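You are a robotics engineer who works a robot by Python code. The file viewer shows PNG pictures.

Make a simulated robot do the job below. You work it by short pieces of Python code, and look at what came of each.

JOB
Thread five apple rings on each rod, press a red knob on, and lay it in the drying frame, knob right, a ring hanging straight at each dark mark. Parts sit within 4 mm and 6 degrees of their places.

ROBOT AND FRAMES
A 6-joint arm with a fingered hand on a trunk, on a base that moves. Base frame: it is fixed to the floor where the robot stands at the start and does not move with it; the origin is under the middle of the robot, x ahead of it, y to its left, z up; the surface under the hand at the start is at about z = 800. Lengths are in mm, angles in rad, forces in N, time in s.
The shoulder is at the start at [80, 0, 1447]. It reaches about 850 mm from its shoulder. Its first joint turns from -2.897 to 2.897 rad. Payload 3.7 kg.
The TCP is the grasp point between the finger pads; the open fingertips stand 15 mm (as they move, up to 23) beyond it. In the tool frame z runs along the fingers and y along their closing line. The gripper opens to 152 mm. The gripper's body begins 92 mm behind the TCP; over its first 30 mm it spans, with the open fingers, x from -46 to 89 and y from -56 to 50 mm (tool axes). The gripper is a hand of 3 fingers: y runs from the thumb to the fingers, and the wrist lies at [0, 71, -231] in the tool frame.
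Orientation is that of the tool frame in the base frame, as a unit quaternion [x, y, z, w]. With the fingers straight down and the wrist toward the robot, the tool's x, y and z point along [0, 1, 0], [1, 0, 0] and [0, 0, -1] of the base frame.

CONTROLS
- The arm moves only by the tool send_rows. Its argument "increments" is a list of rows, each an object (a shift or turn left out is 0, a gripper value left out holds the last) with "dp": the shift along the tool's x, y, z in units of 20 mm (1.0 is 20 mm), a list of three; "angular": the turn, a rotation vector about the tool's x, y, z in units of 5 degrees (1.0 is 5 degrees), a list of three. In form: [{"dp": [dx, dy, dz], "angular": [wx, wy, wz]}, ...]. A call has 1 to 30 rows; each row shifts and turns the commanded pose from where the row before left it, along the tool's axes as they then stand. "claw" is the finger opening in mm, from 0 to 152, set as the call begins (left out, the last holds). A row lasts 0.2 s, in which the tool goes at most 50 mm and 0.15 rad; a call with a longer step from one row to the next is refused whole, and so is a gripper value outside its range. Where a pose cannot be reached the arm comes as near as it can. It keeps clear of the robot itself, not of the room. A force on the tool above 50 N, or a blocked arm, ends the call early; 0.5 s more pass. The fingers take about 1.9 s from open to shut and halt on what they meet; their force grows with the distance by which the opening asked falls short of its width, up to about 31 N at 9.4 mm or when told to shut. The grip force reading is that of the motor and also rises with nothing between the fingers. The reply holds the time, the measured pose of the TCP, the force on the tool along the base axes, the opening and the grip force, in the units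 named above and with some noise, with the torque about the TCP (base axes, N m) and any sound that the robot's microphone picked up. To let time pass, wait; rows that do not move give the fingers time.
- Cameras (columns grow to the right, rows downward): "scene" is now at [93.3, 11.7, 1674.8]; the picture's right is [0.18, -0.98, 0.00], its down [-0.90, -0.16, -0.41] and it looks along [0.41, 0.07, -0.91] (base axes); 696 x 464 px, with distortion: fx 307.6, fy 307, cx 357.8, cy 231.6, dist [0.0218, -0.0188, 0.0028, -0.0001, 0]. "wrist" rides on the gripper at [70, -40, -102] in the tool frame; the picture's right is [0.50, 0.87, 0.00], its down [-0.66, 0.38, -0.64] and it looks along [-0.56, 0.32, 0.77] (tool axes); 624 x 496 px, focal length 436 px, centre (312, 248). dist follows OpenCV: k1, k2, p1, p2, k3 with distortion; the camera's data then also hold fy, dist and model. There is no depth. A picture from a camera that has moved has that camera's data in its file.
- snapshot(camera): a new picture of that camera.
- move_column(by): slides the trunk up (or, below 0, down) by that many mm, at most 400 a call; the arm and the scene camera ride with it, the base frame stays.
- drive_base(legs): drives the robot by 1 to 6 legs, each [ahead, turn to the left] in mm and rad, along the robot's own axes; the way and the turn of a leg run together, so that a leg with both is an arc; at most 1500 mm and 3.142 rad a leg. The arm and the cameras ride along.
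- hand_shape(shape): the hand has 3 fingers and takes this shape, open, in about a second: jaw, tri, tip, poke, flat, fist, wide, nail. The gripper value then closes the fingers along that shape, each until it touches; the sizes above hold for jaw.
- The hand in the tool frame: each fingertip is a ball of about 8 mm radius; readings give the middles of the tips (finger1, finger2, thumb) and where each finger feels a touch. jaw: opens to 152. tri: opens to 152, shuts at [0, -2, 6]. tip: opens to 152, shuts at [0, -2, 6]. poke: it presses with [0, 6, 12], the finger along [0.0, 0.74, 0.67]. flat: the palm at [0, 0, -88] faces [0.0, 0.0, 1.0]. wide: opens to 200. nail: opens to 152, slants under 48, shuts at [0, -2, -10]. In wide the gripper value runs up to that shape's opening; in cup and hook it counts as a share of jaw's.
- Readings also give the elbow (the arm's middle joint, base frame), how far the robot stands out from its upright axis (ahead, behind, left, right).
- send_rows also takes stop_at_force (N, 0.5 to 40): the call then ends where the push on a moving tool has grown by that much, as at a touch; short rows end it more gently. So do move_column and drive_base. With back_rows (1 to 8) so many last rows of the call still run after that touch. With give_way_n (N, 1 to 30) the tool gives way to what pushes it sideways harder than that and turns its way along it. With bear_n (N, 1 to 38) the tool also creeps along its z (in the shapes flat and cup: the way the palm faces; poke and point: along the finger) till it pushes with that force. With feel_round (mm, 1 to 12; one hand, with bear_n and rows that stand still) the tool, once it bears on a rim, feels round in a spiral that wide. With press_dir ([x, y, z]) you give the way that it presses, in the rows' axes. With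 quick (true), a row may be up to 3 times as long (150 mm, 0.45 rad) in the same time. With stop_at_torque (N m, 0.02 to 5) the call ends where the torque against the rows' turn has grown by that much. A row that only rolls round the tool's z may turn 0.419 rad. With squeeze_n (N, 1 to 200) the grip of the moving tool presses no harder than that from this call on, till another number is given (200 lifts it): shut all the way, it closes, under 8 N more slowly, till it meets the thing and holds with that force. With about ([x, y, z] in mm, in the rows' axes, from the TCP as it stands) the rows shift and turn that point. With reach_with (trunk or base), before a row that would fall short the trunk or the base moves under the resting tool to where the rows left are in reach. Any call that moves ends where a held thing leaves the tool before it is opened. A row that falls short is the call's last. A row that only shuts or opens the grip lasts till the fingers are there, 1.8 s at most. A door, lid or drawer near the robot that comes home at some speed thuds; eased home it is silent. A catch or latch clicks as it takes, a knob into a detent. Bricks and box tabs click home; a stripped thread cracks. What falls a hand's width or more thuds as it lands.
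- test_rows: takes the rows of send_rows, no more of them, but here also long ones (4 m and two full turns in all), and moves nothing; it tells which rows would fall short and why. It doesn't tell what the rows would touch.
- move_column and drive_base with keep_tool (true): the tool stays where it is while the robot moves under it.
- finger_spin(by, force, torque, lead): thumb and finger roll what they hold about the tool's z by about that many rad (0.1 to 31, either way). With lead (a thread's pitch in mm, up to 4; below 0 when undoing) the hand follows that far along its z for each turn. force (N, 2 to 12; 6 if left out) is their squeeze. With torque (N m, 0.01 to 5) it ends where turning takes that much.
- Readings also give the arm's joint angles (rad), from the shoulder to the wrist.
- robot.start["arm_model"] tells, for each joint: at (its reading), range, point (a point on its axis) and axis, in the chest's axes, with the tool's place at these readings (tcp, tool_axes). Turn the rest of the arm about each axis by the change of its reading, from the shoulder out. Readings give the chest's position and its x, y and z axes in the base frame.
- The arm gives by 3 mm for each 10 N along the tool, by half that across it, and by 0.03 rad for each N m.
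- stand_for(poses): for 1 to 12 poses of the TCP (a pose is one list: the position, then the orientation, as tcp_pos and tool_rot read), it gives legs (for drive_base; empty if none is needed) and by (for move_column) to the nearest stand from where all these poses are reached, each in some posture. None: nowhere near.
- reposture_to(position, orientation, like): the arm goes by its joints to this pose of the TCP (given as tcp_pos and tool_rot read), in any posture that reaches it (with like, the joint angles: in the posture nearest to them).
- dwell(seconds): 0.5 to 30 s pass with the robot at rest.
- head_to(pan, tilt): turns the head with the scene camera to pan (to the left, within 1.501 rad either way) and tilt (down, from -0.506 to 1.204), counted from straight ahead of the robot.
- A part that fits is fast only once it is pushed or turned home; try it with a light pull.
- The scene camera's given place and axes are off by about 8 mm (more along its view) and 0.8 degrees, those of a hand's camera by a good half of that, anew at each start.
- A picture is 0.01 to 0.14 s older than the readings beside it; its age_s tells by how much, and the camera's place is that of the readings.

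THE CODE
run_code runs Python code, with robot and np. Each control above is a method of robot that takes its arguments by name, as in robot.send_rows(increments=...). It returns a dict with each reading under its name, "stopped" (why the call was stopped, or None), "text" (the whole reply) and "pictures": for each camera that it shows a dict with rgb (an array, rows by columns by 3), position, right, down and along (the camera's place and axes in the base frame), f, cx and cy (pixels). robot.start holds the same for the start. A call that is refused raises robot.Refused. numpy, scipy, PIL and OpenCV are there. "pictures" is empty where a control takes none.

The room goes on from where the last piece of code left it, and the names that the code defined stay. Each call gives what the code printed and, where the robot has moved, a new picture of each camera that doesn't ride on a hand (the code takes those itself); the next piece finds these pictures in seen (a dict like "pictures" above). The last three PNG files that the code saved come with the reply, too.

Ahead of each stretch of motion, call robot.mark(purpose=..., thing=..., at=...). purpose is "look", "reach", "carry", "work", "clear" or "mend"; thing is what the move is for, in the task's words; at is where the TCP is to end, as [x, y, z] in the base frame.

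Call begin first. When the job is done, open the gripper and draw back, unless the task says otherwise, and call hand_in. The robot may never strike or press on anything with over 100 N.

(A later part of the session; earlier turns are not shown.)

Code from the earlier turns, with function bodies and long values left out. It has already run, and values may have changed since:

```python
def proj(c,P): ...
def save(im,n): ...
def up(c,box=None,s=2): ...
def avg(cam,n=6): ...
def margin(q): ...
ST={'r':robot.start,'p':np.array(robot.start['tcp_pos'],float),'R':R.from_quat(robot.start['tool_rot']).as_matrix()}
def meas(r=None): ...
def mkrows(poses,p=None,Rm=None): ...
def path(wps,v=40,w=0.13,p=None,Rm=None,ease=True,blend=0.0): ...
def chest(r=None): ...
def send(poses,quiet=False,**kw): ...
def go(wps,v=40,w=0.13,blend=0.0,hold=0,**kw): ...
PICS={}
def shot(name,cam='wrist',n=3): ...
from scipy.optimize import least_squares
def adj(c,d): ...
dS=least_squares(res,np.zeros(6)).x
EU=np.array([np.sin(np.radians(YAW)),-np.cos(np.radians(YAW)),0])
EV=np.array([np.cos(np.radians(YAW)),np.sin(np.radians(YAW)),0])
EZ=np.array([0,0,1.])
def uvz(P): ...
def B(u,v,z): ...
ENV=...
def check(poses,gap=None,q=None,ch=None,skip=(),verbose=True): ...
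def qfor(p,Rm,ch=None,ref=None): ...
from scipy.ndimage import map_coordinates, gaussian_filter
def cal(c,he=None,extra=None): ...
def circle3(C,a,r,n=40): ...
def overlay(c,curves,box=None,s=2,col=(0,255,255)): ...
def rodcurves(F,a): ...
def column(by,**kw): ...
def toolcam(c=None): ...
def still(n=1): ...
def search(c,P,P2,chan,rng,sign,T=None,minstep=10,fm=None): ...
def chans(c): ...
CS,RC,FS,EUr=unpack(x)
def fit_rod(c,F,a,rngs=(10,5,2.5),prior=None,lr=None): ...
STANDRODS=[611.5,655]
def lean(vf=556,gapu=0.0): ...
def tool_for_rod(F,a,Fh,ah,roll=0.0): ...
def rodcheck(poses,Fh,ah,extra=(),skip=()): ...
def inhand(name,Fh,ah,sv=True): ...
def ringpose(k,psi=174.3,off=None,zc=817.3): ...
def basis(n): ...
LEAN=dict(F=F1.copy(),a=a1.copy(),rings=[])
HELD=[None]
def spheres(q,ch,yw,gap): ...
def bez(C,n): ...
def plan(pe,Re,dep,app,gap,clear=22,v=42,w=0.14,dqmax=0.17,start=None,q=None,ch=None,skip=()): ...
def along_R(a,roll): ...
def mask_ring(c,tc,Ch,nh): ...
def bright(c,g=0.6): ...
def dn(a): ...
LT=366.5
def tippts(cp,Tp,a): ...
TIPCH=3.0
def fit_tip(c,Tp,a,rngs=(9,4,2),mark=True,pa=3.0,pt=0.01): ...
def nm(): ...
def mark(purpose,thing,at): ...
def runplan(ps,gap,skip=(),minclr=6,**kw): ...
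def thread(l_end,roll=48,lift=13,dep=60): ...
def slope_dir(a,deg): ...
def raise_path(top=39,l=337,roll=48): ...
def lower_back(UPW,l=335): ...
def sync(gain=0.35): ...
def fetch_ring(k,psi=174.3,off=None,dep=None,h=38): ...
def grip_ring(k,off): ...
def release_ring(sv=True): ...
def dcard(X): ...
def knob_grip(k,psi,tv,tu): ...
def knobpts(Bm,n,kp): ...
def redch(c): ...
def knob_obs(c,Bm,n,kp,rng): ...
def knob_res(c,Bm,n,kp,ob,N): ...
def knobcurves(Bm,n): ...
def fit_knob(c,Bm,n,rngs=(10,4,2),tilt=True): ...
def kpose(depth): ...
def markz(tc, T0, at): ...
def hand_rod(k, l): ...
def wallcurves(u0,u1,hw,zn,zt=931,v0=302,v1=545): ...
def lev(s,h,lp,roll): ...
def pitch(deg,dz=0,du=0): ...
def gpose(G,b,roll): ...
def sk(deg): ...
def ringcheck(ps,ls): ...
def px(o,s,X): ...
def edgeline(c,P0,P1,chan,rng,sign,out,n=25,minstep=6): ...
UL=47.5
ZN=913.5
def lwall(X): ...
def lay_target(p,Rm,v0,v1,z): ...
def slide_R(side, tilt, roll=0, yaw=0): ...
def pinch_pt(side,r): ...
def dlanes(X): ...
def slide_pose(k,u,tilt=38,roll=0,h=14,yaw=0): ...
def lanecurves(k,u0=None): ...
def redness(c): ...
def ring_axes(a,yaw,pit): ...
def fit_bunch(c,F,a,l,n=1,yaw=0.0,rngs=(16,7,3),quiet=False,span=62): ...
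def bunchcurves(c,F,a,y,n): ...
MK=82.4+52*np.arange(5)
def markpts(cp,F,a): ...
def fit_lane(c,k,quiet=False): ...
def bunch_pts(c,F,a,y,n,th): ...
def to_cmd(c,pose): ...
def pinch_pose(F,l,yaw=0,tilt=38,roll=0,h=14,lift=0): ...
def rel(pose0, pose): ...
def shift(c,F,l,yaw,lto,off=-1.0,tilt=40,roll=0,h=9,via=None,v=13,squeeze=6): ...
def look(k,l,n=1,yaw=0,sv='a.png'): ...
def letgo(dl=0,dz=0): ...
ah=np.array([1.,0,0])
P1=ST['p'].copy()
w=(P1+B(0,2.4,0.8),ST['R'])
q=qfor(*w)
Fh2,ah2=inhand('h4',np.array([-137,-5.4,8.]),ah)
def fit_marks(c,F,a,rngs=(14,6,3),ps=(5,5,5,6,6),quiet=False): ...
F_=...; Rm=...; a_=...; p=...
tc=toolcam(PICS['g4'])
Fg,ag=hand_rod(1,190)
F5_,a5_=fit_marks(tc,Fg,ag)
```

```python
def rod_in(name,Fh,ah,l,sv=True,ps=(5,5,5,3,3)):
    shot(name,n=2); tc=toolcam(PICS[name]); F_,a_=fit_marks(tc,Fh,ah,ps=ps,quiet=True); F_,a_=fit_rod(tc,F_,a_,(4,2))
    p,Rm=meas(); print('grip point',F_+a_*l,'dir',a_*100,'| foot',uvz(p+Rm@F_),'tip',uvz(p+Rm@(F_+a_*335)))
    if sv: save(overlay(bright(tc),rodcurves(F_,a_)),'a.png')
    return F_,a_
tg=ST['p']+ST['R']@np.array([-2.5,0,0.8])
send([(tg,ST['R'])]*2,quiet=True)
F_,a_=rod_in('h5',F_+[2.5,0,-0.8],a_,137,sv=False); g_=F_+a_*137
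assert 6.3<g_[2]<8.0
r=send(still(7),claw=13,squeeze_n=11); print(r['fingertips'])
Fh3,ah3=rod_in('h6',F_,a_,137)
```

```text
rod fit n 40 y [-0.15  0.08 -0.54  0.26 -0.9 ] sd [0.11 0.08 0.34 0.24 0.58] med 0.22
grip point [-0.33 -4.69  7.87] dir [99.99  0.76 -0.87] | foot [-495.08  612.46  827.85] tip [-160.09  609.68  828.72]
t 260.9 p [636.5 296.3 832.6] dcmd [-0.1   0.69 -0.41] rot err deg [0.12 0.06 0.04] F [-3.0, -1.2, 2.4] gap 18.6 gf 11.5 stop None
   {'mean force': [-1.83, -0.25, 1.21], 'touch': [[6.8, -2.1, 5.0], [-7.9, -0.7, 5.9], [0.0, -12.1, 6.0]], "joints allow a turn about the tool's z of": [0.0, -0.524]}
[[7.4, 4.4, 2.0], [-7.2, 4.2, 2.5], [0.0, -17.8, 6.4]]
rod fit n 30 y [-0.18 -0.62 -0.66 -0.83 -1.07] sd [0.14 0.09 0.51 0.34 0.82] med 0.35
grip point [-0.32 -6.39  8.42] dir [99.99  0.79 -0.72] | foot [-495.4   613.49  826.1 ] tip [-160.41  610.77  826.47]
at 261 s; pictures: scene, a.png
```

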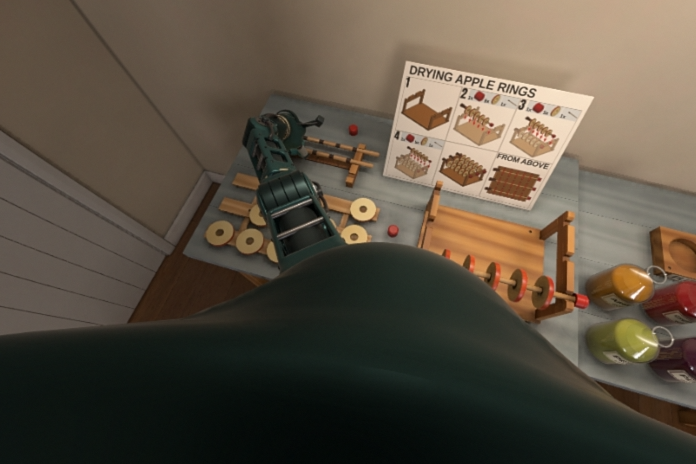

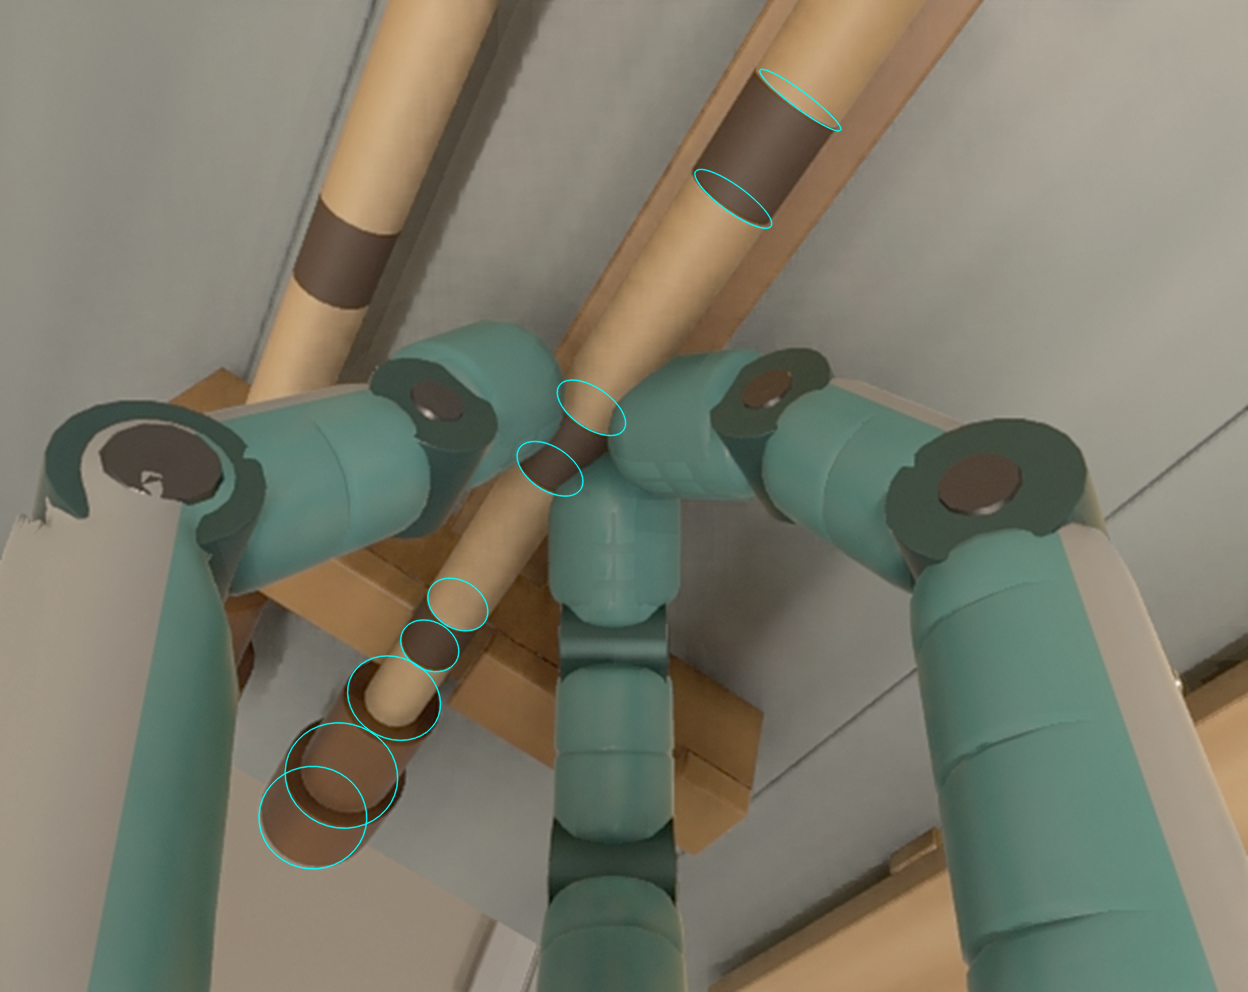

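```python
FL,aL=lean(556,1.0); STANDRODS[:]=[655]
mark('carry','rod',FL+aL*137)
r=send(path([(ST['p']+B(0,-0.6,8),None)],v=3)+[(ST['p']+B(0,-0.6,8),ST['R'])]*2); print(r['fingertips'])
Fh3,ah3=rod_in('h7',Fh3,ah3,137)
```

```text
t 262.4 p [637.9 295.3 841. ] dcmd [ 1.9  -0.37 -0.01] rot err deg [0.12 0.06 0.04] F [-0.1, 0.6, 0.5] gap 18.5 gf 11.0 stop None
   {'mean force': [-0.37, 0.08, -0.15], 'touch': [[5.3, -1.3, 5.5], [-6.9, -0.6, 6.5], [0.0, -12.2, 5.9]], "joints allow a turn about the tool's z of": [0.175, -0.524]}
[[7.4, 4.4, 2.0], [-7.2, 4.2, 2.5], [0.0, -17.8, 6.4]]
rod fit n 28 y [-0.07 -0.01 -0.21  0.19 -0.39] sd [0.13 0.23 0.44 0.52 0.71] med 0.21
grip point [-0.29 -6.92  8.6 ] dir [99.98 -0.59 -1.96] | foot [-494.51  614.18  832.32] tip [-159.55  614.78  837.94]
at 262 s; pictures: scene, a.png
```

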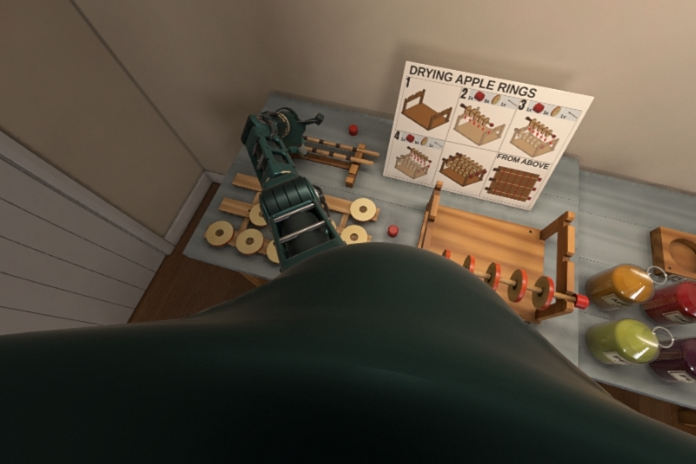

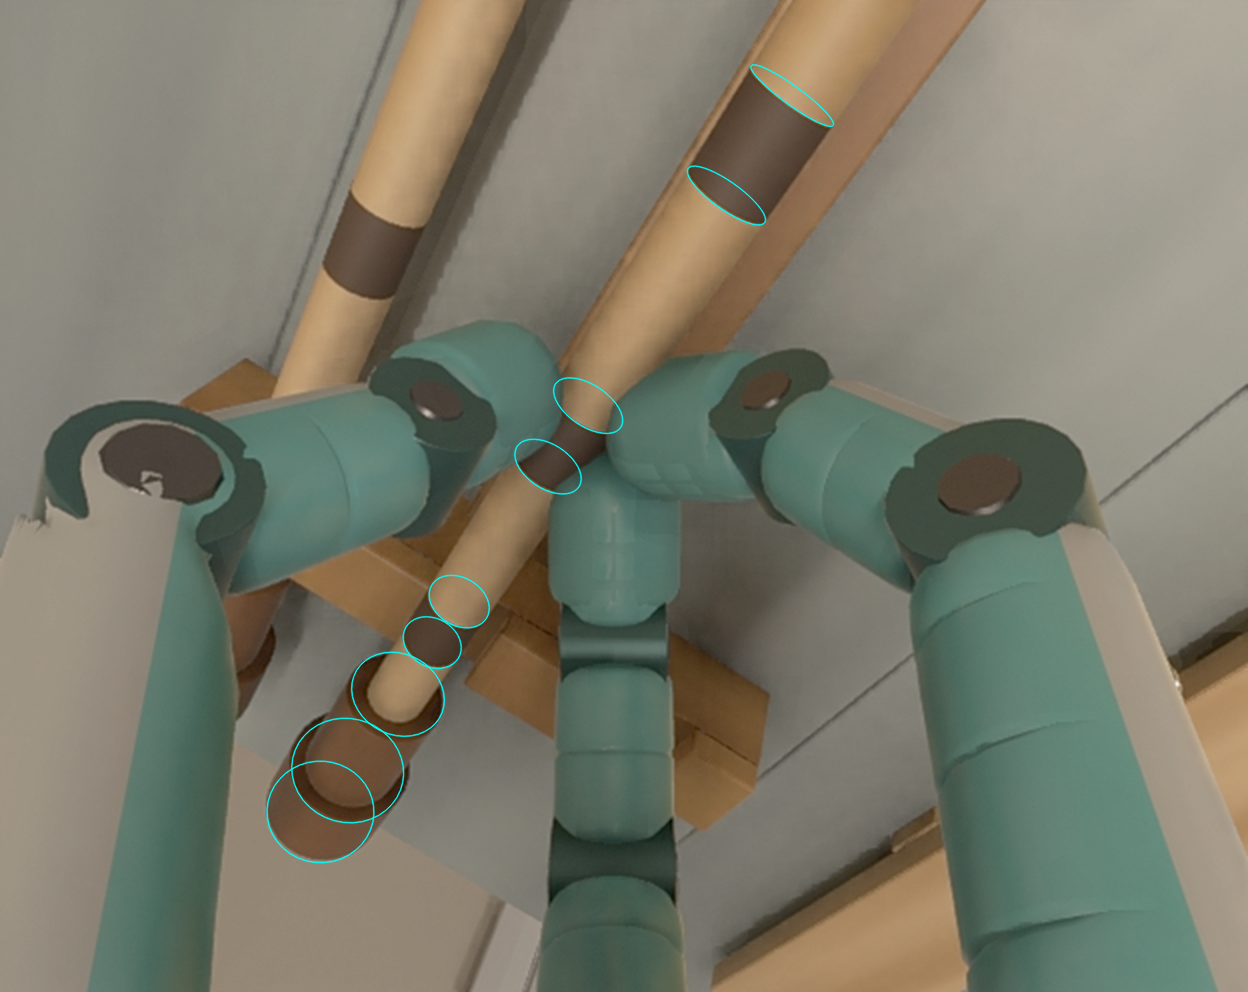

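```python
Fh,ah=Fh3,ah3
FL,aL=lean(556,-2.0); print(uvz(FL),uvz(aL))
def rp(G,s,k,roll): 
    b=slope_dir(sk(k),s); return tool_for_rod(B(*G)-b*137,b,Fh,ah,roll)
def lpose(dl,dz,roll=12): return tool_for_rod(FL+aL*dl+EZ*dz,aL,Fh,ah,roll)
W=[rp((-356,611,864),1,0,16),rp((-290,575,902),12,6,14),rp((-130,541,925),24,11,12),lpose(9,42),lpose(9,22)]
ps=path(W,v=30,w=0.085,blend=0.6); check(ps,gap=12); rodcheck(ps,Fh,ah)
print(robot.test_rows(increments=mkrows(ps))['text'][:40])
r=send(ps); sync(0.6)
Fh4,ah4=rod_in('h8',Fh,ah,137,sv=False)
c=cal(PICS['h8']); p,Rm=meas()
save(overlay(bright(c),wallcurves(UL,UL+14,11.5,ZN,935)+rodcurves(p+Rm@Fh4,Rm@ah4)+[np.array([B(-173.5,540,799.3),B(-173.5,682,799.3)])]),'a.png')
```

```text
[-166.24  556.    810.92] [ 0.88 -0.17  0.45]
n 14 ikerr 0.06 margin 0.11 dq 0.19 qend [-0.31  0.27  0.    1.75 -0.75 -1.36 -2.86] {'table': (40, 'f0', 0), 'stand': (12, 'f0', 0)}
rod clearance {'table': (26.4, 4, 13), 'rack': (37.6, 10, 13), 'stand': (6.2, 4, 13), 'lwall': (5.6, 232, 13), 'card': (34.1, 364, 0)}
every row is in reach
fingertips at the 
t 265.8 p [522.4  -9.7 903.3] dcmd [-1.88 -0.21 -1.49] rot err deg [-0.06  0.01 -0.05] F [0.0, -0.2, -1.0] gap 18.5 gf 11.5 stop None
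   {'touch': [[5.7, -0.8, 8.3], [-5.9, 0.0, 6.8], [-0.2, -12.1, 6.3]], "joints allow a turn about the tool's z of": [1.396, 0.0]}
rod fit n 37 y [-0.12 -0.   -0.42  0.03 -0.63] sd [0.12 0.09 0.4  0.28 0.65] med 0.21
grip point [-0.42 -7.11  9.05] dir [99.98 -0.43 -2.07] | foot [-157.66  553.17  834.84] tip [135.57 493.82 985.56]
at 266 s; pictures: scene, a.png
```

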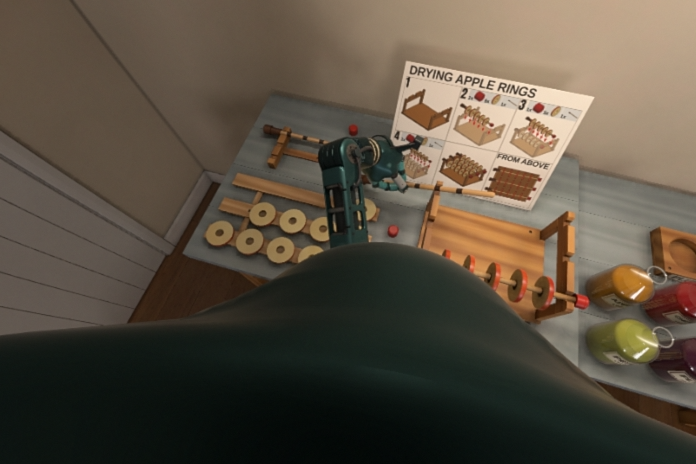

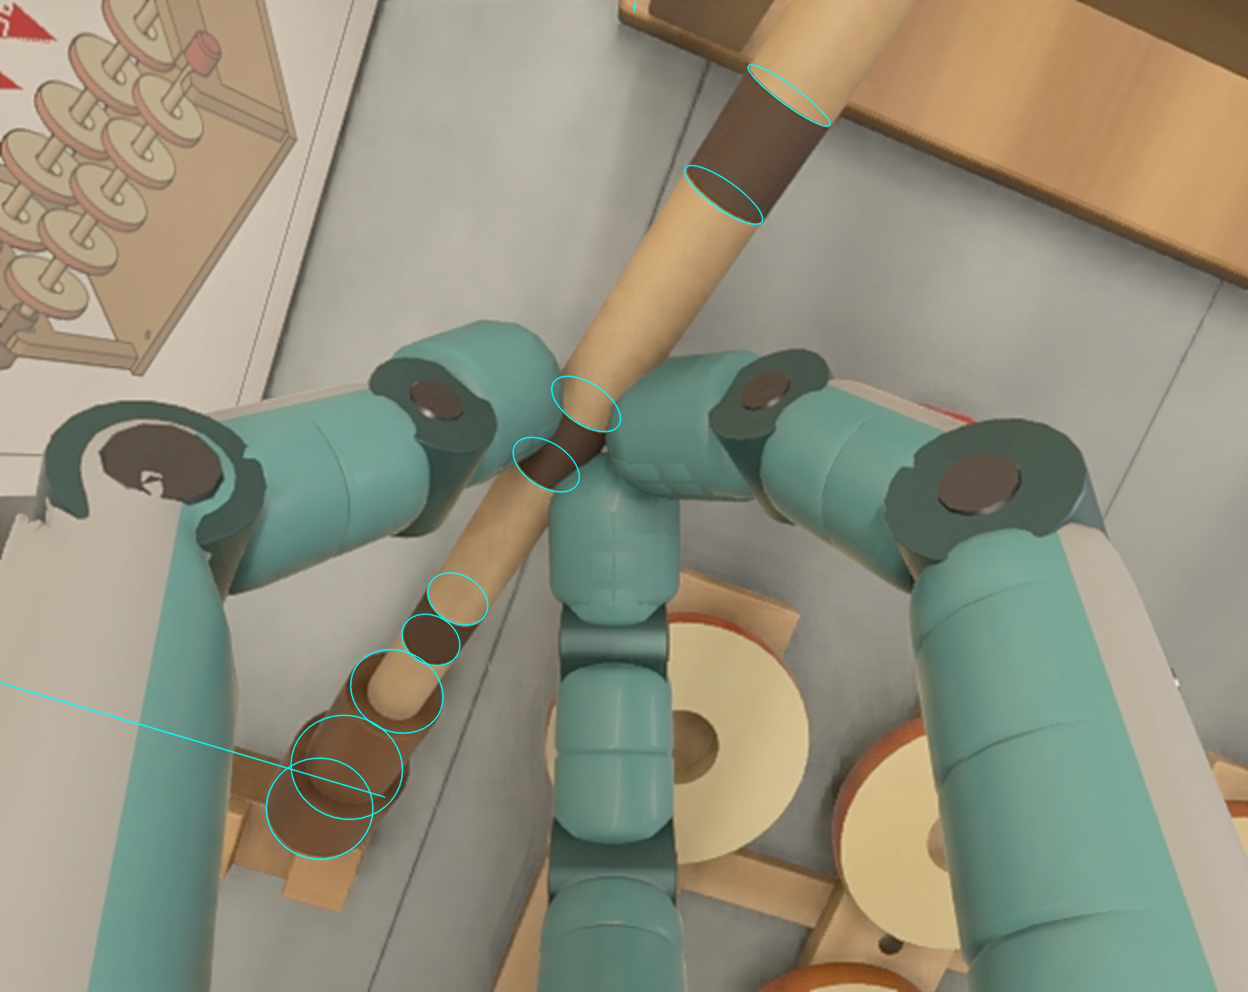

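```python
Fh,ah=Fh4,ah4
ps=path([lpose(7,6),lpose(3,1.2),lpose(0,0.3)],v=6,blend=0.3); check(ps,gap=12)
r=send(ps+[ps[-1]]*2,stop_at_force=6)
Fh5,ah5=rod_in('h9',Fh,ah,137)
```

```text
n 6 ikerr 0.06 margin 0.15 dq 0.02 qend [-0.32  0.26  0.    1.67 -0.77 -1.31 -2.78] {'rack': (42, 'f1', 5)}
t 267.6 p [526.5  -2.1 881.4] dcmd [ 0.13 -0.42  1.92] rot err deg [ 0.13  0.03 -0.14] F [0.4, 0.8, -0.2] gap 18.5 gf 10.6 stop None
   {'mean force': [0.19, 0.27, -0.05], 'touch': [[5.9, -1.5, 8.1], [-6.0, -1.5, 7.0], [-0.3, -11.3, 5.2]], "joints allow a turn about the tool's z of": [1.396, -0.175]}
rod fit n 39 y [-0.1  -0.04 -0.42 -0.22 -0.57] sd [0.12 0.07 0.39 0.23 0.64] med 0.26
grip point [-0.4  -7.15  9.  ] dir [99.96 -0.28 -2.73] | foot [-165.46  556.75  812.67] tip [127.29 496.82 964.1 ]
at 268 s; pictures: scene, a.png
```

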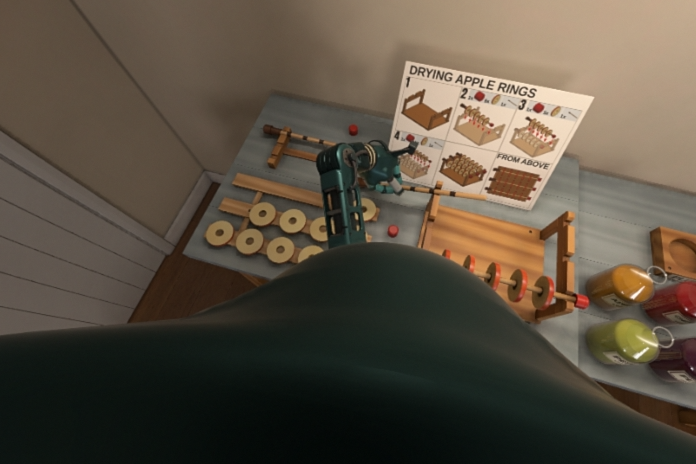

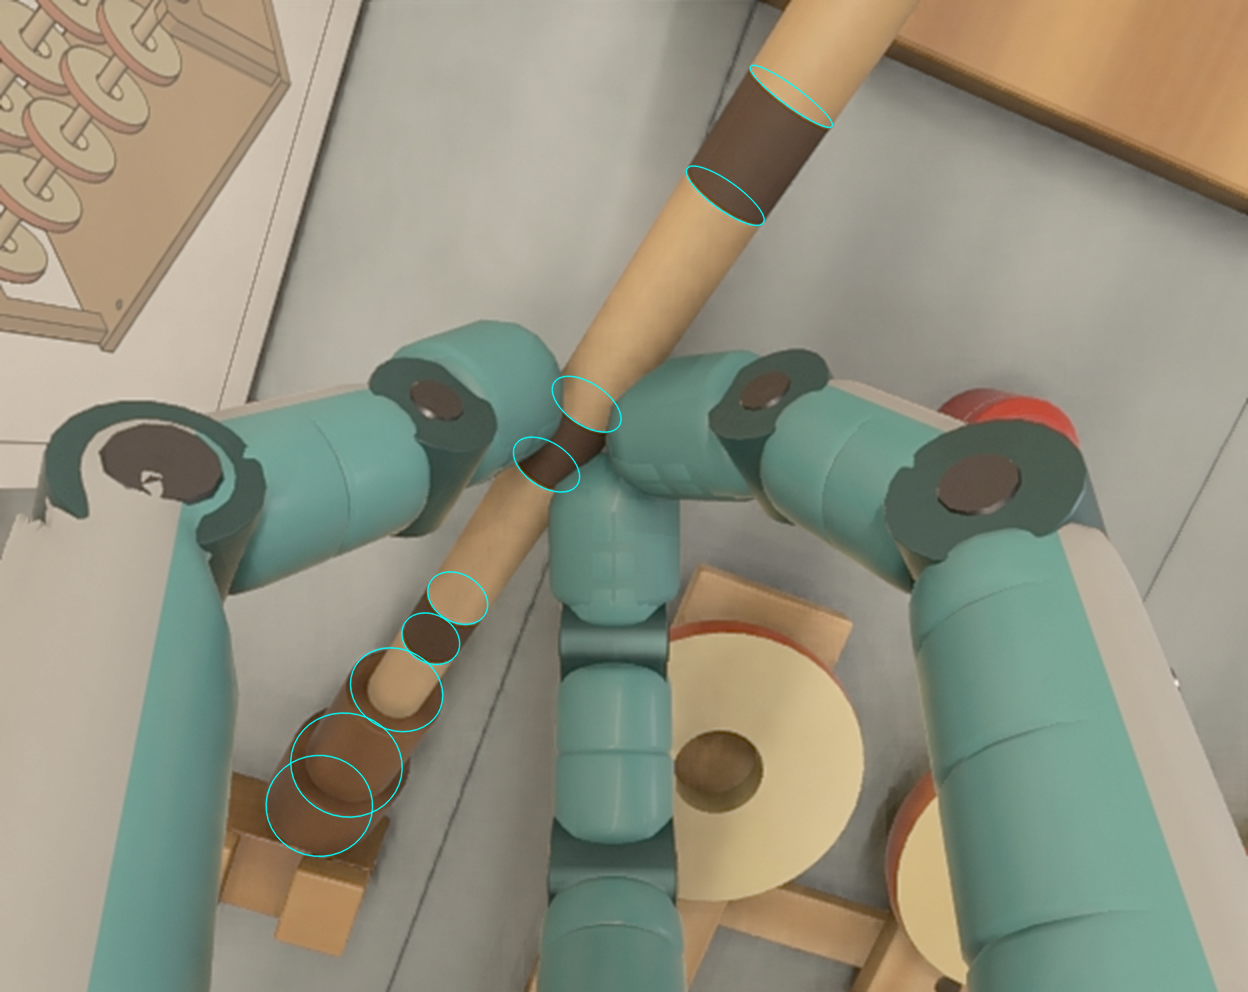

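```python
send([(ST['p']+B(-1,0,-1.5),ST['R'])]*2,quiet=True)
mark('clear','rod',ST['p']+EZ*40)
send(still(2),claw=40,quiet=True); sync()
F_,a_=rod_in('h10',Fh5,ah5,137); p,Rm=meas()
LEAN.update(F=p+Rm@F_,a=Rm@a_,rings=[],knob=0); print(uvz(LEAN['F']),uvz(LEAN['a']))
RACK=[(0,4),(1,1),(1,2),(1,3),(1,4),(2,0),(2,1),(2,2),(2,3),(2,4)]
def ring_opts(k,opts):
    for psi,off in opts:
        g,Rg=ringpose(k,psi,off); q=qfor(g,Rg); q2=qfor(g+EZ*38,Rg)
        if q is None or q2 is None: print(psi,'no reach'); continue
        n_,X,rr=spheres(q,*chest(),88)
        d={kk:round((ENV[kk](X)-rr).min(),1) for kk in ('lean','stand','lwall','lanes','knobs','card')}
        dr=min((np.hypot(np.maximum(np.hypot(*(X[:,:2]-uvz(RC[o])[:2]).T)-35,0),np.maximum(X[:,2]-822,0))-rr).min() for o in RACK if o!=k)
        print(psi,uvz(off),round(margin(q),2),round(margin(q2),2),d,'rings',round(dr,1))
ring_opts((0,4),[(174.3,-4*EV),(174.3,0*EV),(160,-4*EV),(84.3,7*EU),(144.3,-7*EU),(150,0*EU)])
```

```text
rod fit n 48 y [-0.07 -0.03 -0.27 -0.13 -0.49] sd [0.1  0.06 0.32 0.21 0.56] med 0.22
grip point [ 0.42 -6.89  7.76] dir [99.96  0.12 -2.76] | foot [-165.91  556.27  809.73] tip [126.23 494.97 961.78]
[-165.91  556.27  809.73] [ 0.87 -0.18  0.45]
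174.3 [ 0. -4.  0.] 0.2 0.16 {'lean': np.float64(-2.6), 'stand': np.float64(42.6), 'lwall': np.float64(70.9), 'lanes': np.float64(88.8), 'knobs': np.float64(22.2), 'card': np.float64(77.0)} rings 19.1
174.3 [0. 0. 0.] 0.19 0.16 {'lean': np.float64(-6.3), 'stand': np.float64(41.8), 'lwall': np.float64(71.2), 'lanes': np.float64(87.9), 'knobs': np.float64(22.5), 'card': np.float64(73.5)} rings 22.0
160 [ 0. -4.  0.] 0.47 0.42 {'lean': np.float64(-1.6), 'stand': np.float64(57.7), 'lwall': np.float64(63.1), 'lanes': np.float64(94.7), 'knobs': np.float64(31.0), 'card': np.float64(75.9)} rings 14.8
84.3 [7. 0. 0.] -0.01 -0.11 {'lean': np.float64(5.9), 'stand': np.float64(22.5), 'lwall': np.float64(80.5), 'lanes': np.float64(78.8), 'knobs': np.float64(25.1), 'card': np.float64(89.6)} rings -0.7
144.3 [-7.  0.  0.] 0.54 0.42 {'lean': np.float64(-1.6), 'stand': np.float64(60.0), 'lwall': np.float64(67.4), 'lanes': np.float64(103.1), 'knobs': np.float64(50.4), 'card': np.float64(77.7)} rings -0.5
150 [0. 0. 0.] 0.59 0.47 {'lean': np.float64(-4.5), 'stand': np.float64(65.9), 'lwall': np.float64(60.6), 'lanes': np.float64(97.6), 'knobs': np.float64(38.6), 'card': np.float64(75.0)} rings 8.4
at 269 s; pictures: scene, a.png
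```

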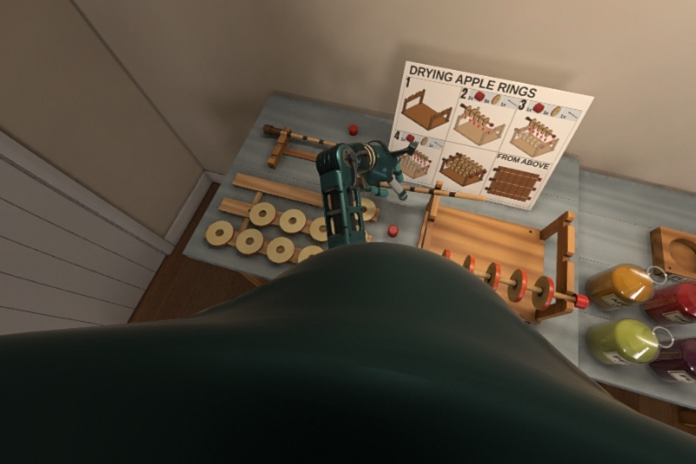

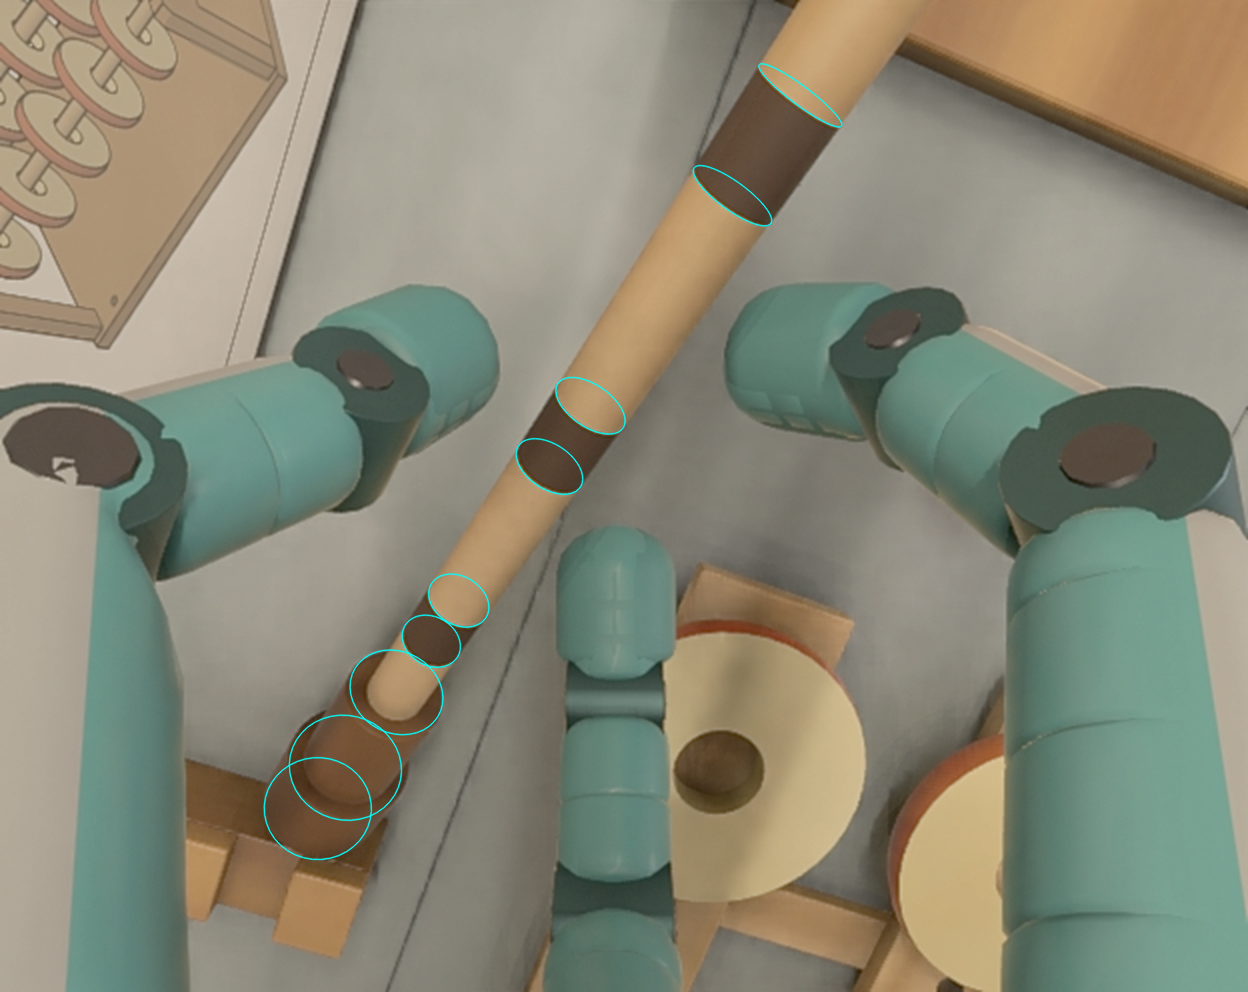

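```python
ring_opts((2,4),[(114.3,7*EV)]); RACK0=list(RACK)
RACK.remove((2,4)); ring_opts((1,4),[(114.3,7*EV)])
RACK.remove((1,4)); ring_opts((0,4),[(114.3,7*EV),(114.3,5*EV)])
RACK.remove((0,4)); LEAN['rings']=[59,68]; ring_opts((1,3),[(174.3,-7*EV)]); RACK.remove((1,3)); ring_opts((1,2),[(174.3,-7*EV)])
RACK[:]=RACK0; LEAN['rings']=[]
F,a=LEAN['F'],LEAN['a']
for dz in (0,14):
  for roll in (42,48,54):
    Rt=along_R(a,roll); out=[]
    for l in (LT+32,LT+62,337):
        q=qfor(F+a*l,Rt,chest()[0]+EZ*dz); n_,X,rr=spheres(q,chest()[0]+EZ*dz,chest()[1],88); 
        out.append((round(margin(q),2),{k:(round((ENV[k](X)-rr).min()),n_[(ENV[k](X)-rr).argmin()]) for k in ('lanes','rwall','bottles') }))
    print(dz,roll,out)
```

```text
114.3 [0. 7. 0.] 0.01 -0.1 {'lean': np.float64(174.2), 'stand': np.float64(193.1), 'lwall': np.float64(80.7), 'lanes': np.float64(67.3), 'knobs': np.float64(83.5), 'card': np.float64(260.8)} rings 7.3
114.3 [0. 7. 0.] 0.14 0.04 {'lean': np.float64(89.5), 'stand': np.float64(107.9), 'lwall': np.float64(72.3), 'lanes': np.float64(38.4), 'knobs': np.float64(23.8), 'card': np.float64(175.7)} rings 7.3
114.3 [0. 7. 0.] 0.28 0.18 {'lean': np.float64(5.0), 'stand': np.float64(22.9), 'lwall': np.float64(72.1), 'lanes': np.float64(86.7), 'knobs': np.float64(61.4), 'card': np.float64(92.2)} rings 48.1
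114.3 [0. 5. 0.] 0.27 0.17 {'lean': np.float64(7.0), 'stand': np.float64(24.9), 'lwall': np.float64(72.1), 'lanes': np.float64(85.1), 'knobs': np.float64(59.7), 'card': np.float64(94.1)} rings 47.5
174.3 [ 0. -7.  0.] 0.53 0.47 {'lean': np.float64(92.5), 'stand': np.float64(90.1), 'lwall': np.float64(147.5), 'lanes': np.float64(141.5), 'knobs': np.float64(123.6), 'card': np.float64(191.5)} rings 7.7
174.3 [ 0. -7.  0.] 0.57 0.46 {'lean': np.float64(132.5), 'stand': np.float64(89.9), 'lwall': np.float64(154.8), 'lanes': np.float64(158.0), 'knobs': np.float64(190.0), 'card': np.float64(235.0)} rings 7.7
0 42 [(np.float64(0.2), {'lanes': (48, 'cam'), 'rwall': (29, 'cam'), 'bottles': (129, 'wrist')}), (np.float64(0.17), {'lanes': (53, 'cam'), 'rwall': (27, 'cam'), 'bottles': (112, 'wrist')}), (np.float64(0.27), {'lanes': (49, 'cam'), 'rwall': (70, 'cam'), 'bottles': (162, 'fore')})]
0 48 [(np.float64(0.24), {'lanes': (55, 'cam'), 'rwall': (26, 'cam'), 'bottles': (129, 'wrist')}), (np.float64(0.21), {'lanes': (59, 'cam'), 'rwall': (24, 'cam'), 'bottles': (112, 'cam')}), (np.float64(0.31), {'lanes': (51, 'f0'), 'rwall': (67, 'cam'), 'bottles': (158, 'fore')})]
0 54 [(np.float64(0.27), {'lanes': (56, 'f0'), 'rwall': (23, 'cam'), 'bottles': (127, 'wrist')}), (np.float64(0.25), {'lanes': (61, 'f0'), 'rwall': (22, 'cam'), 'bottles': (110, 'cam')}), (np.float64(0.35), {'lanes': (50, 'f0'), 'rwall': (64, 'cam'), 'bottles': (154, 'fore')})]
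14 42 [(np.float64(0.23), {'lanes': (48, 'cam'), 'rwall': (29, 'cam'), 'bottles': (129, 'wrist')}), (np.float64(0.21), {'lanes': (53, 'cam'), 'rwall': (27, 'cam'), 'bottles': (112, 'wrist')}), (np.float64(0.3), {'lanes': (49, 'cam'), 'rwall': (70, 'cam'), 'bottles': (162, 'fore')})]
14 48 [(np.float64(0.27), {'lanes': (55, 'cam'), 'rwall': (26, 'cam'), 'bottles': (129, 'wrist')}), (np.float64(0.24), {'lanes': (59, 'cam'), 'rwall': (24, 'cam'), 'bottles': (112, 'cam')}), (np.float64(0.34), {'lanes': (51, 'f0'), 'rwall': (67, 'cam'), 'bottles': (158, 'fore')})]
14 54 [(np.float64(0.3), {'lanes': (56, 'f0'), 'rwall': (23, 'cam'), 'bottles': (127, 'wrist')}), (np.float64(0.28), {'lanes': (61, 'f0'), 'rwall': (22, 'cam'), 'bottles': (110, 'cam')}), (np.float64(0.38), {'lanes': (50, 'f0'), 'rwall': (64, 'cam'), 'bottles': (154, 'fore')})]
at 269 s; pictures: none, as the robot has not moved
```

```python
ring_opts((0,4),[(170,-8*EV)])
def fetch_ring(k,psi=174.3,off=None,dep=None,h=38,minclr=6):
    off=-7*EV if off is None else off
    g,Rg=ringpose(k,psi,off); mark('reach','apple ring',g); HELD[0]=None
    dep=(LEAN['a']*25+EZ*45) if dep is None else dep
    ps=plan(g+EZ*h,Rg,dep,EZ*60,88); runplan(ps,88,claw=88,quiet=True,minclr=minclr); sync()
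    r=grip_ring(k,off); RACK.remove(k); return r
r=fetch_ring((0,4),170,-8*EV,dep=-ST['R'][:,2]*90,minclr=0)
c=shot(nm(),n=1); save(up(bright(c),None,1.5),'a.png')
```

```text
170 [ 0. -8.  0.] 0.28 0.24 {'lean': np.float64(2.7), 'stand': np.float64(48.1), 'lwall': np.float64(67.9), 'lanes': np.float64(91.8), 'knobs': np.float64(24.6), 'card': np.float64(79.6)} rings 18.1
n 6 ikerr 0.01 margin 0.18 dq 0.13 qend [-0.26  0.15  0.    1.91 -0.28 -1.42 -2.76] {'rack': (25, 'f0', 5), 'lean': (19, 'f2', 5), 'knobs': (44, 'f0', 5)}
ring seen [-119.06  471.43  821.58] off [ 0.16  1.29 -0.33]
t 273.7 p [471.9  73.3 821.8] dcmd [-0.99  0.4  -0.79] rot err deg [ 0.25  0.08 -0.16] F [-2.6, 0.1, -1.1] gap 64.5 gf 12.0 stop None
   {'mean force': [-1.17, 0.38, 0.36], 'touch': [[29.1, 17.8, 6.1], [-33.1, 16.8, 7.3], [1.5, -34.3, 6.3]], "joints allow a turn about the tool's z of": [1.396, -0.175]}
at 274 s; pictures: scene, a.png
```

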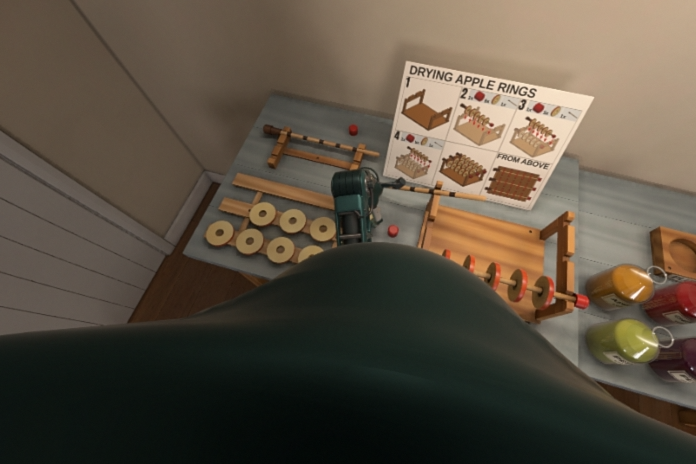

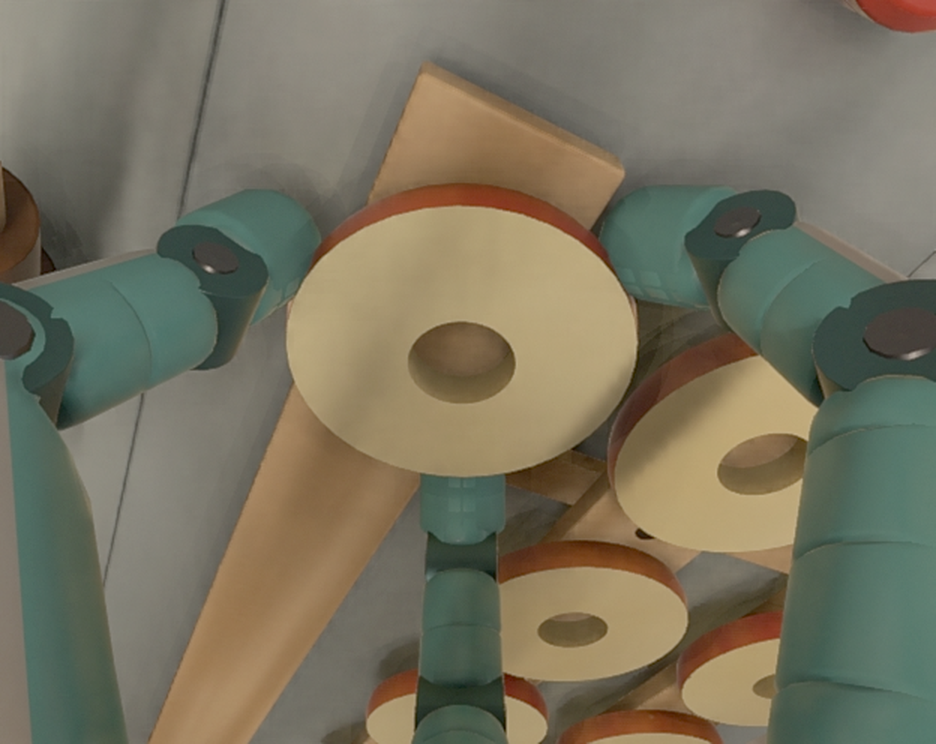

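```python
F,a=LEAN['F'],LEAN['a']
Sc=adj(avg('scene',8),dS); save(overlay(bright(Sc,0.8),[F+a*LT,F+a*MK[4],F+a*MK[3],F+a*MK[2]],(390,160,510,220),9),'b.png')
print(uvz(F+a*LT))
r=thread(340,48)
release_ring(); LEAN['rings']=[268]
```

```text
[153.7  489.2  976.08]
n 16 ikerr 0.05 margin 0.1 dq 0.13 qend [ 0.95  0.6   0.    1.37  0.76 -1.77 -2.53] {'table': (13, 'f0', 0), 'rack': (-10, 'f0', 0), 'lwall': (37, 'ring', 8), 'rwall': (26, 'cam', 15), 'lean': (10, 'f2', 0), 'knobs': (33, 'f0', 0)}
ring in hand [-1.37  0.62 -0.32] [  -0.89    0.35 -100.  ]
t 279.0 p [ 478.3 -181.2  960.1] dcmd [ 0.7  -0.41 -0.  ] rot err deg [-0.21  0.23 -0.07] F [-0.3, 1.0, 0.2] gap 64.6 gf 12.0 stop None
   {'touch': [[29.0, 17.7, 6.2], [-32.5, 18.4, 6.6], [1.2, -35.1, 6.4]], "joints allow a turn about the tool's z of": [0.698, -0.524]}
tip fit n [0, 12, 9] y [-0.98  0.15  2.27 -0.25  0.07] sd [1.16 0.18 0.84 0.53 0.98] med 0.36
tip [153.8  488.93 973.62] [ 0.88 -0.18  0.45] moved [ 0.1  -0.27 -2.46]
at 281 s; pictures: scene, b.png, a.png
```

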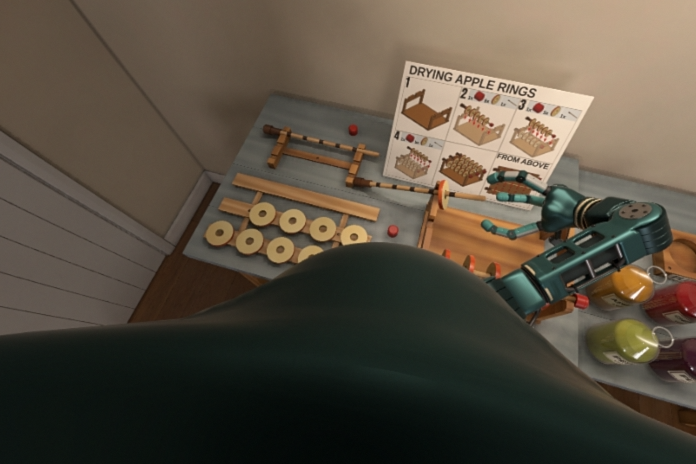

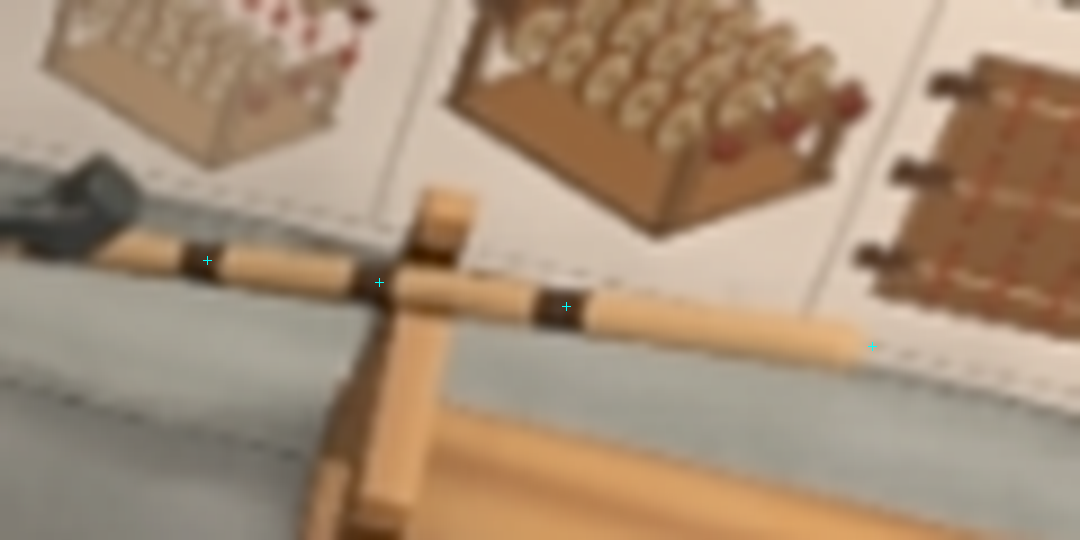

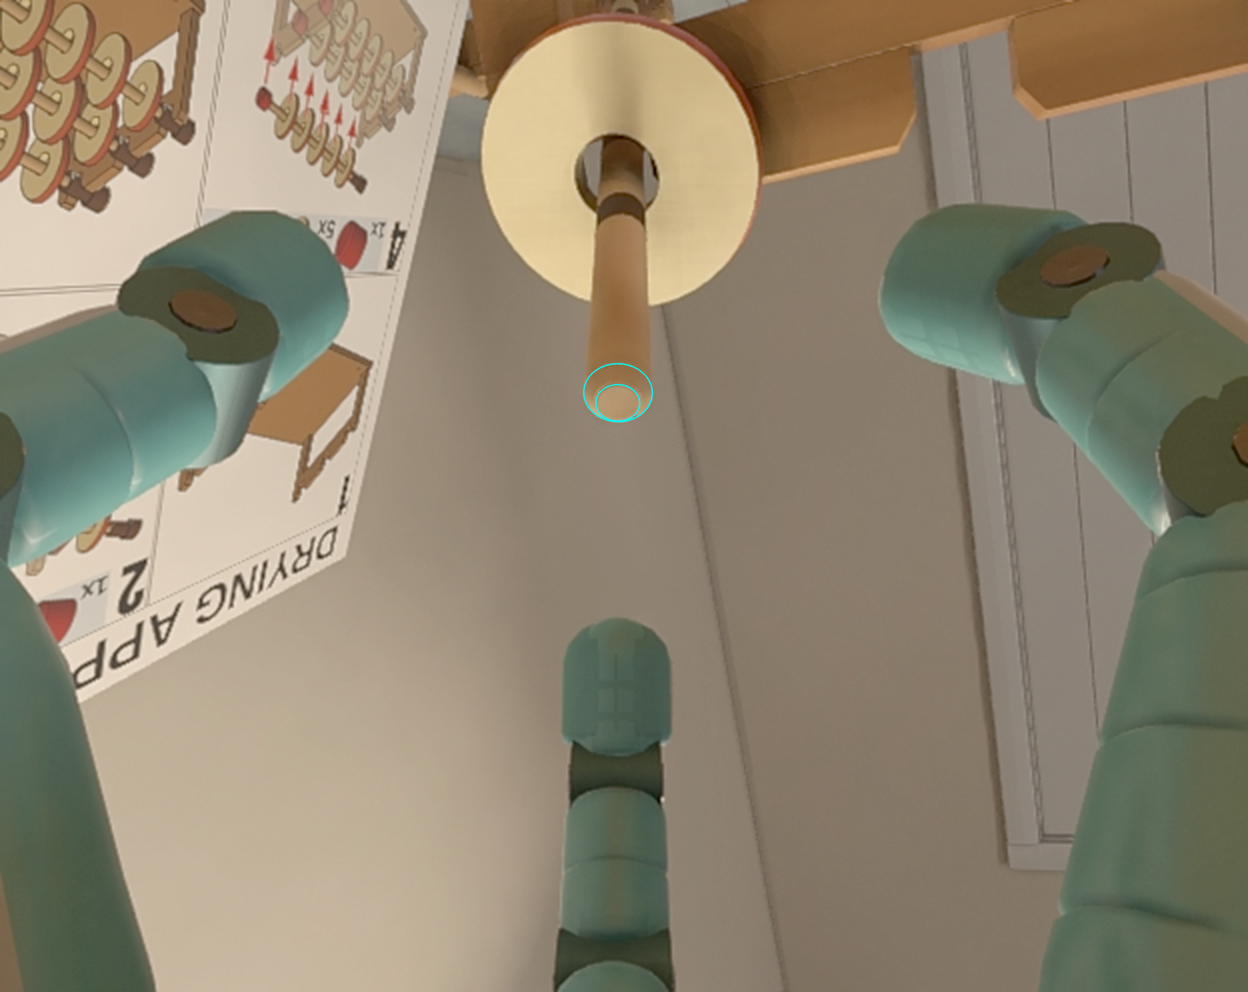

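```python
FOOT=B(-166.2,556.3,810.8)
def settip(Tp,w=0.6):
    T=w*Tp+(1-w)*(LEAN['F']+LEAN['a']*LT); a=(T-FOOT)/np.linalg.norm(T-FOOT); LEAN['F'],LEAN['a']=T-a*LT,a
settip(B(153.7,489.2,976.1),0.4)
def release_ring(sv=True):
    F,a=LEAN['F'],LEAN['a']; mark('clear','apple ring',F+a*(LT+20))
    send(still(1),claw=88,quiet=True); HELD[0]=None; sync()
    go([(F+a*(LT+20)+dn(a)*1,None)],v=26,quiet=True); sync()
    n=nm(); shot(n,n=2); c=cal(PICS[n]); Tp,a_=fit_tip(c,F+a*LT,a,mark=False); print('tip',uvz(Tp),'moved',uvz(Tp-F-a*LT))
    if sv: save(overlay(bright(c),[circle3(Tp-a_*TIPCH,a_,5.9),circle3(Tp,a_,3.7)]),'a.png')
    settip(Tp,0.6 if np.linalg.norm(Tp-F-a*LT)<3 else 0.9)
ring_opts((1,4),[(174.3,-7*EV)])
r=fetch_ring((1,4))
r=thread(340,48)
release_ring(); LEAN['rings']=[268,277]
```

```text
174.3 [ 0. -7.  0.] 0.3 0.25 {'lean': np.float64(83.8), 'stand': np.float64(102.3), 'lwall': np.float64(71.1), 'lanes': np.float64(72.3), 'knobs': np.float64(70.6), 'card': np.float64(160.8)} rings 7.7
n 12 ikerr 0.05 margin 0.22 dq 0.16 qend [-0.36 -0.07  0.    2.18 -0.29 -1.47 -2.75] {'rack': (25, 'f1', 11), 'lwall': (22, 'f0', 4), 'rwall': (43, 'cam', 0), 'lean': (20, 'f2', 4)}
ring seen [-120.78  383.93  823.3 ] off [-1.3  -0.14  1.38]
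t 286.8 p [385.6  82.1 823.2] dcmd [-1.02  0.36  0.7 ] rot err deg [ 0.07 -0.16  0.02] F [0.5, -0.7, 0.3] gap 65.2 gf 12.4 stop None
   {'mean force': [-0.12, -0.07, 0.06], 'touch': [[30.2, 16.7, 6.1], [-29.2, 18.1, 5.6], [-0.5, -33.9, 6.2]], "joints allow a turn about the tool's z of": [1.222, -0.175]}
n 17 ikerr 0.04 margin 0.17 dq 0.13 qend [ 0.95  0.6   0.    1.36  0.77 -1.77 -2.53] {'table': (13, 'f0', 0), 'rack': (-10, 'f0', 0), 'rwall': (24, 'cam', 16), 'lean': (22, 'ring', 13)}
ring in hand [0.08 0.18 1.61] [ -1.84   0.7  -99.98]
t 292.4 p [ 479.1 -179.8  960.1] dcmd [0.83 0.55 0.1 ] rot err deg [-0.11  0.22 -0.09] F [-0.1, 0.4, -0.7] gap 65.0 gf 11.9 stop None
   {'touch': [[30.6, 17.4, 5.8], [-29.1, 18.0, 6.3], [-0.2, -34.7, 6.2]], "joints allow a turn about the tool's z of": [0.698, -0.524]}
tip fit n [0, 8, 9] y [-0.99 -0.95 -0.86  0.54 -0.05] sd [1.31 0.22 0.95 0.77 0.99] med 0.29
tip [152.74 490.25 974.9 ] moved [-1.02  1.22  0.29]
at 295 s; pictures: scene, a.png
```

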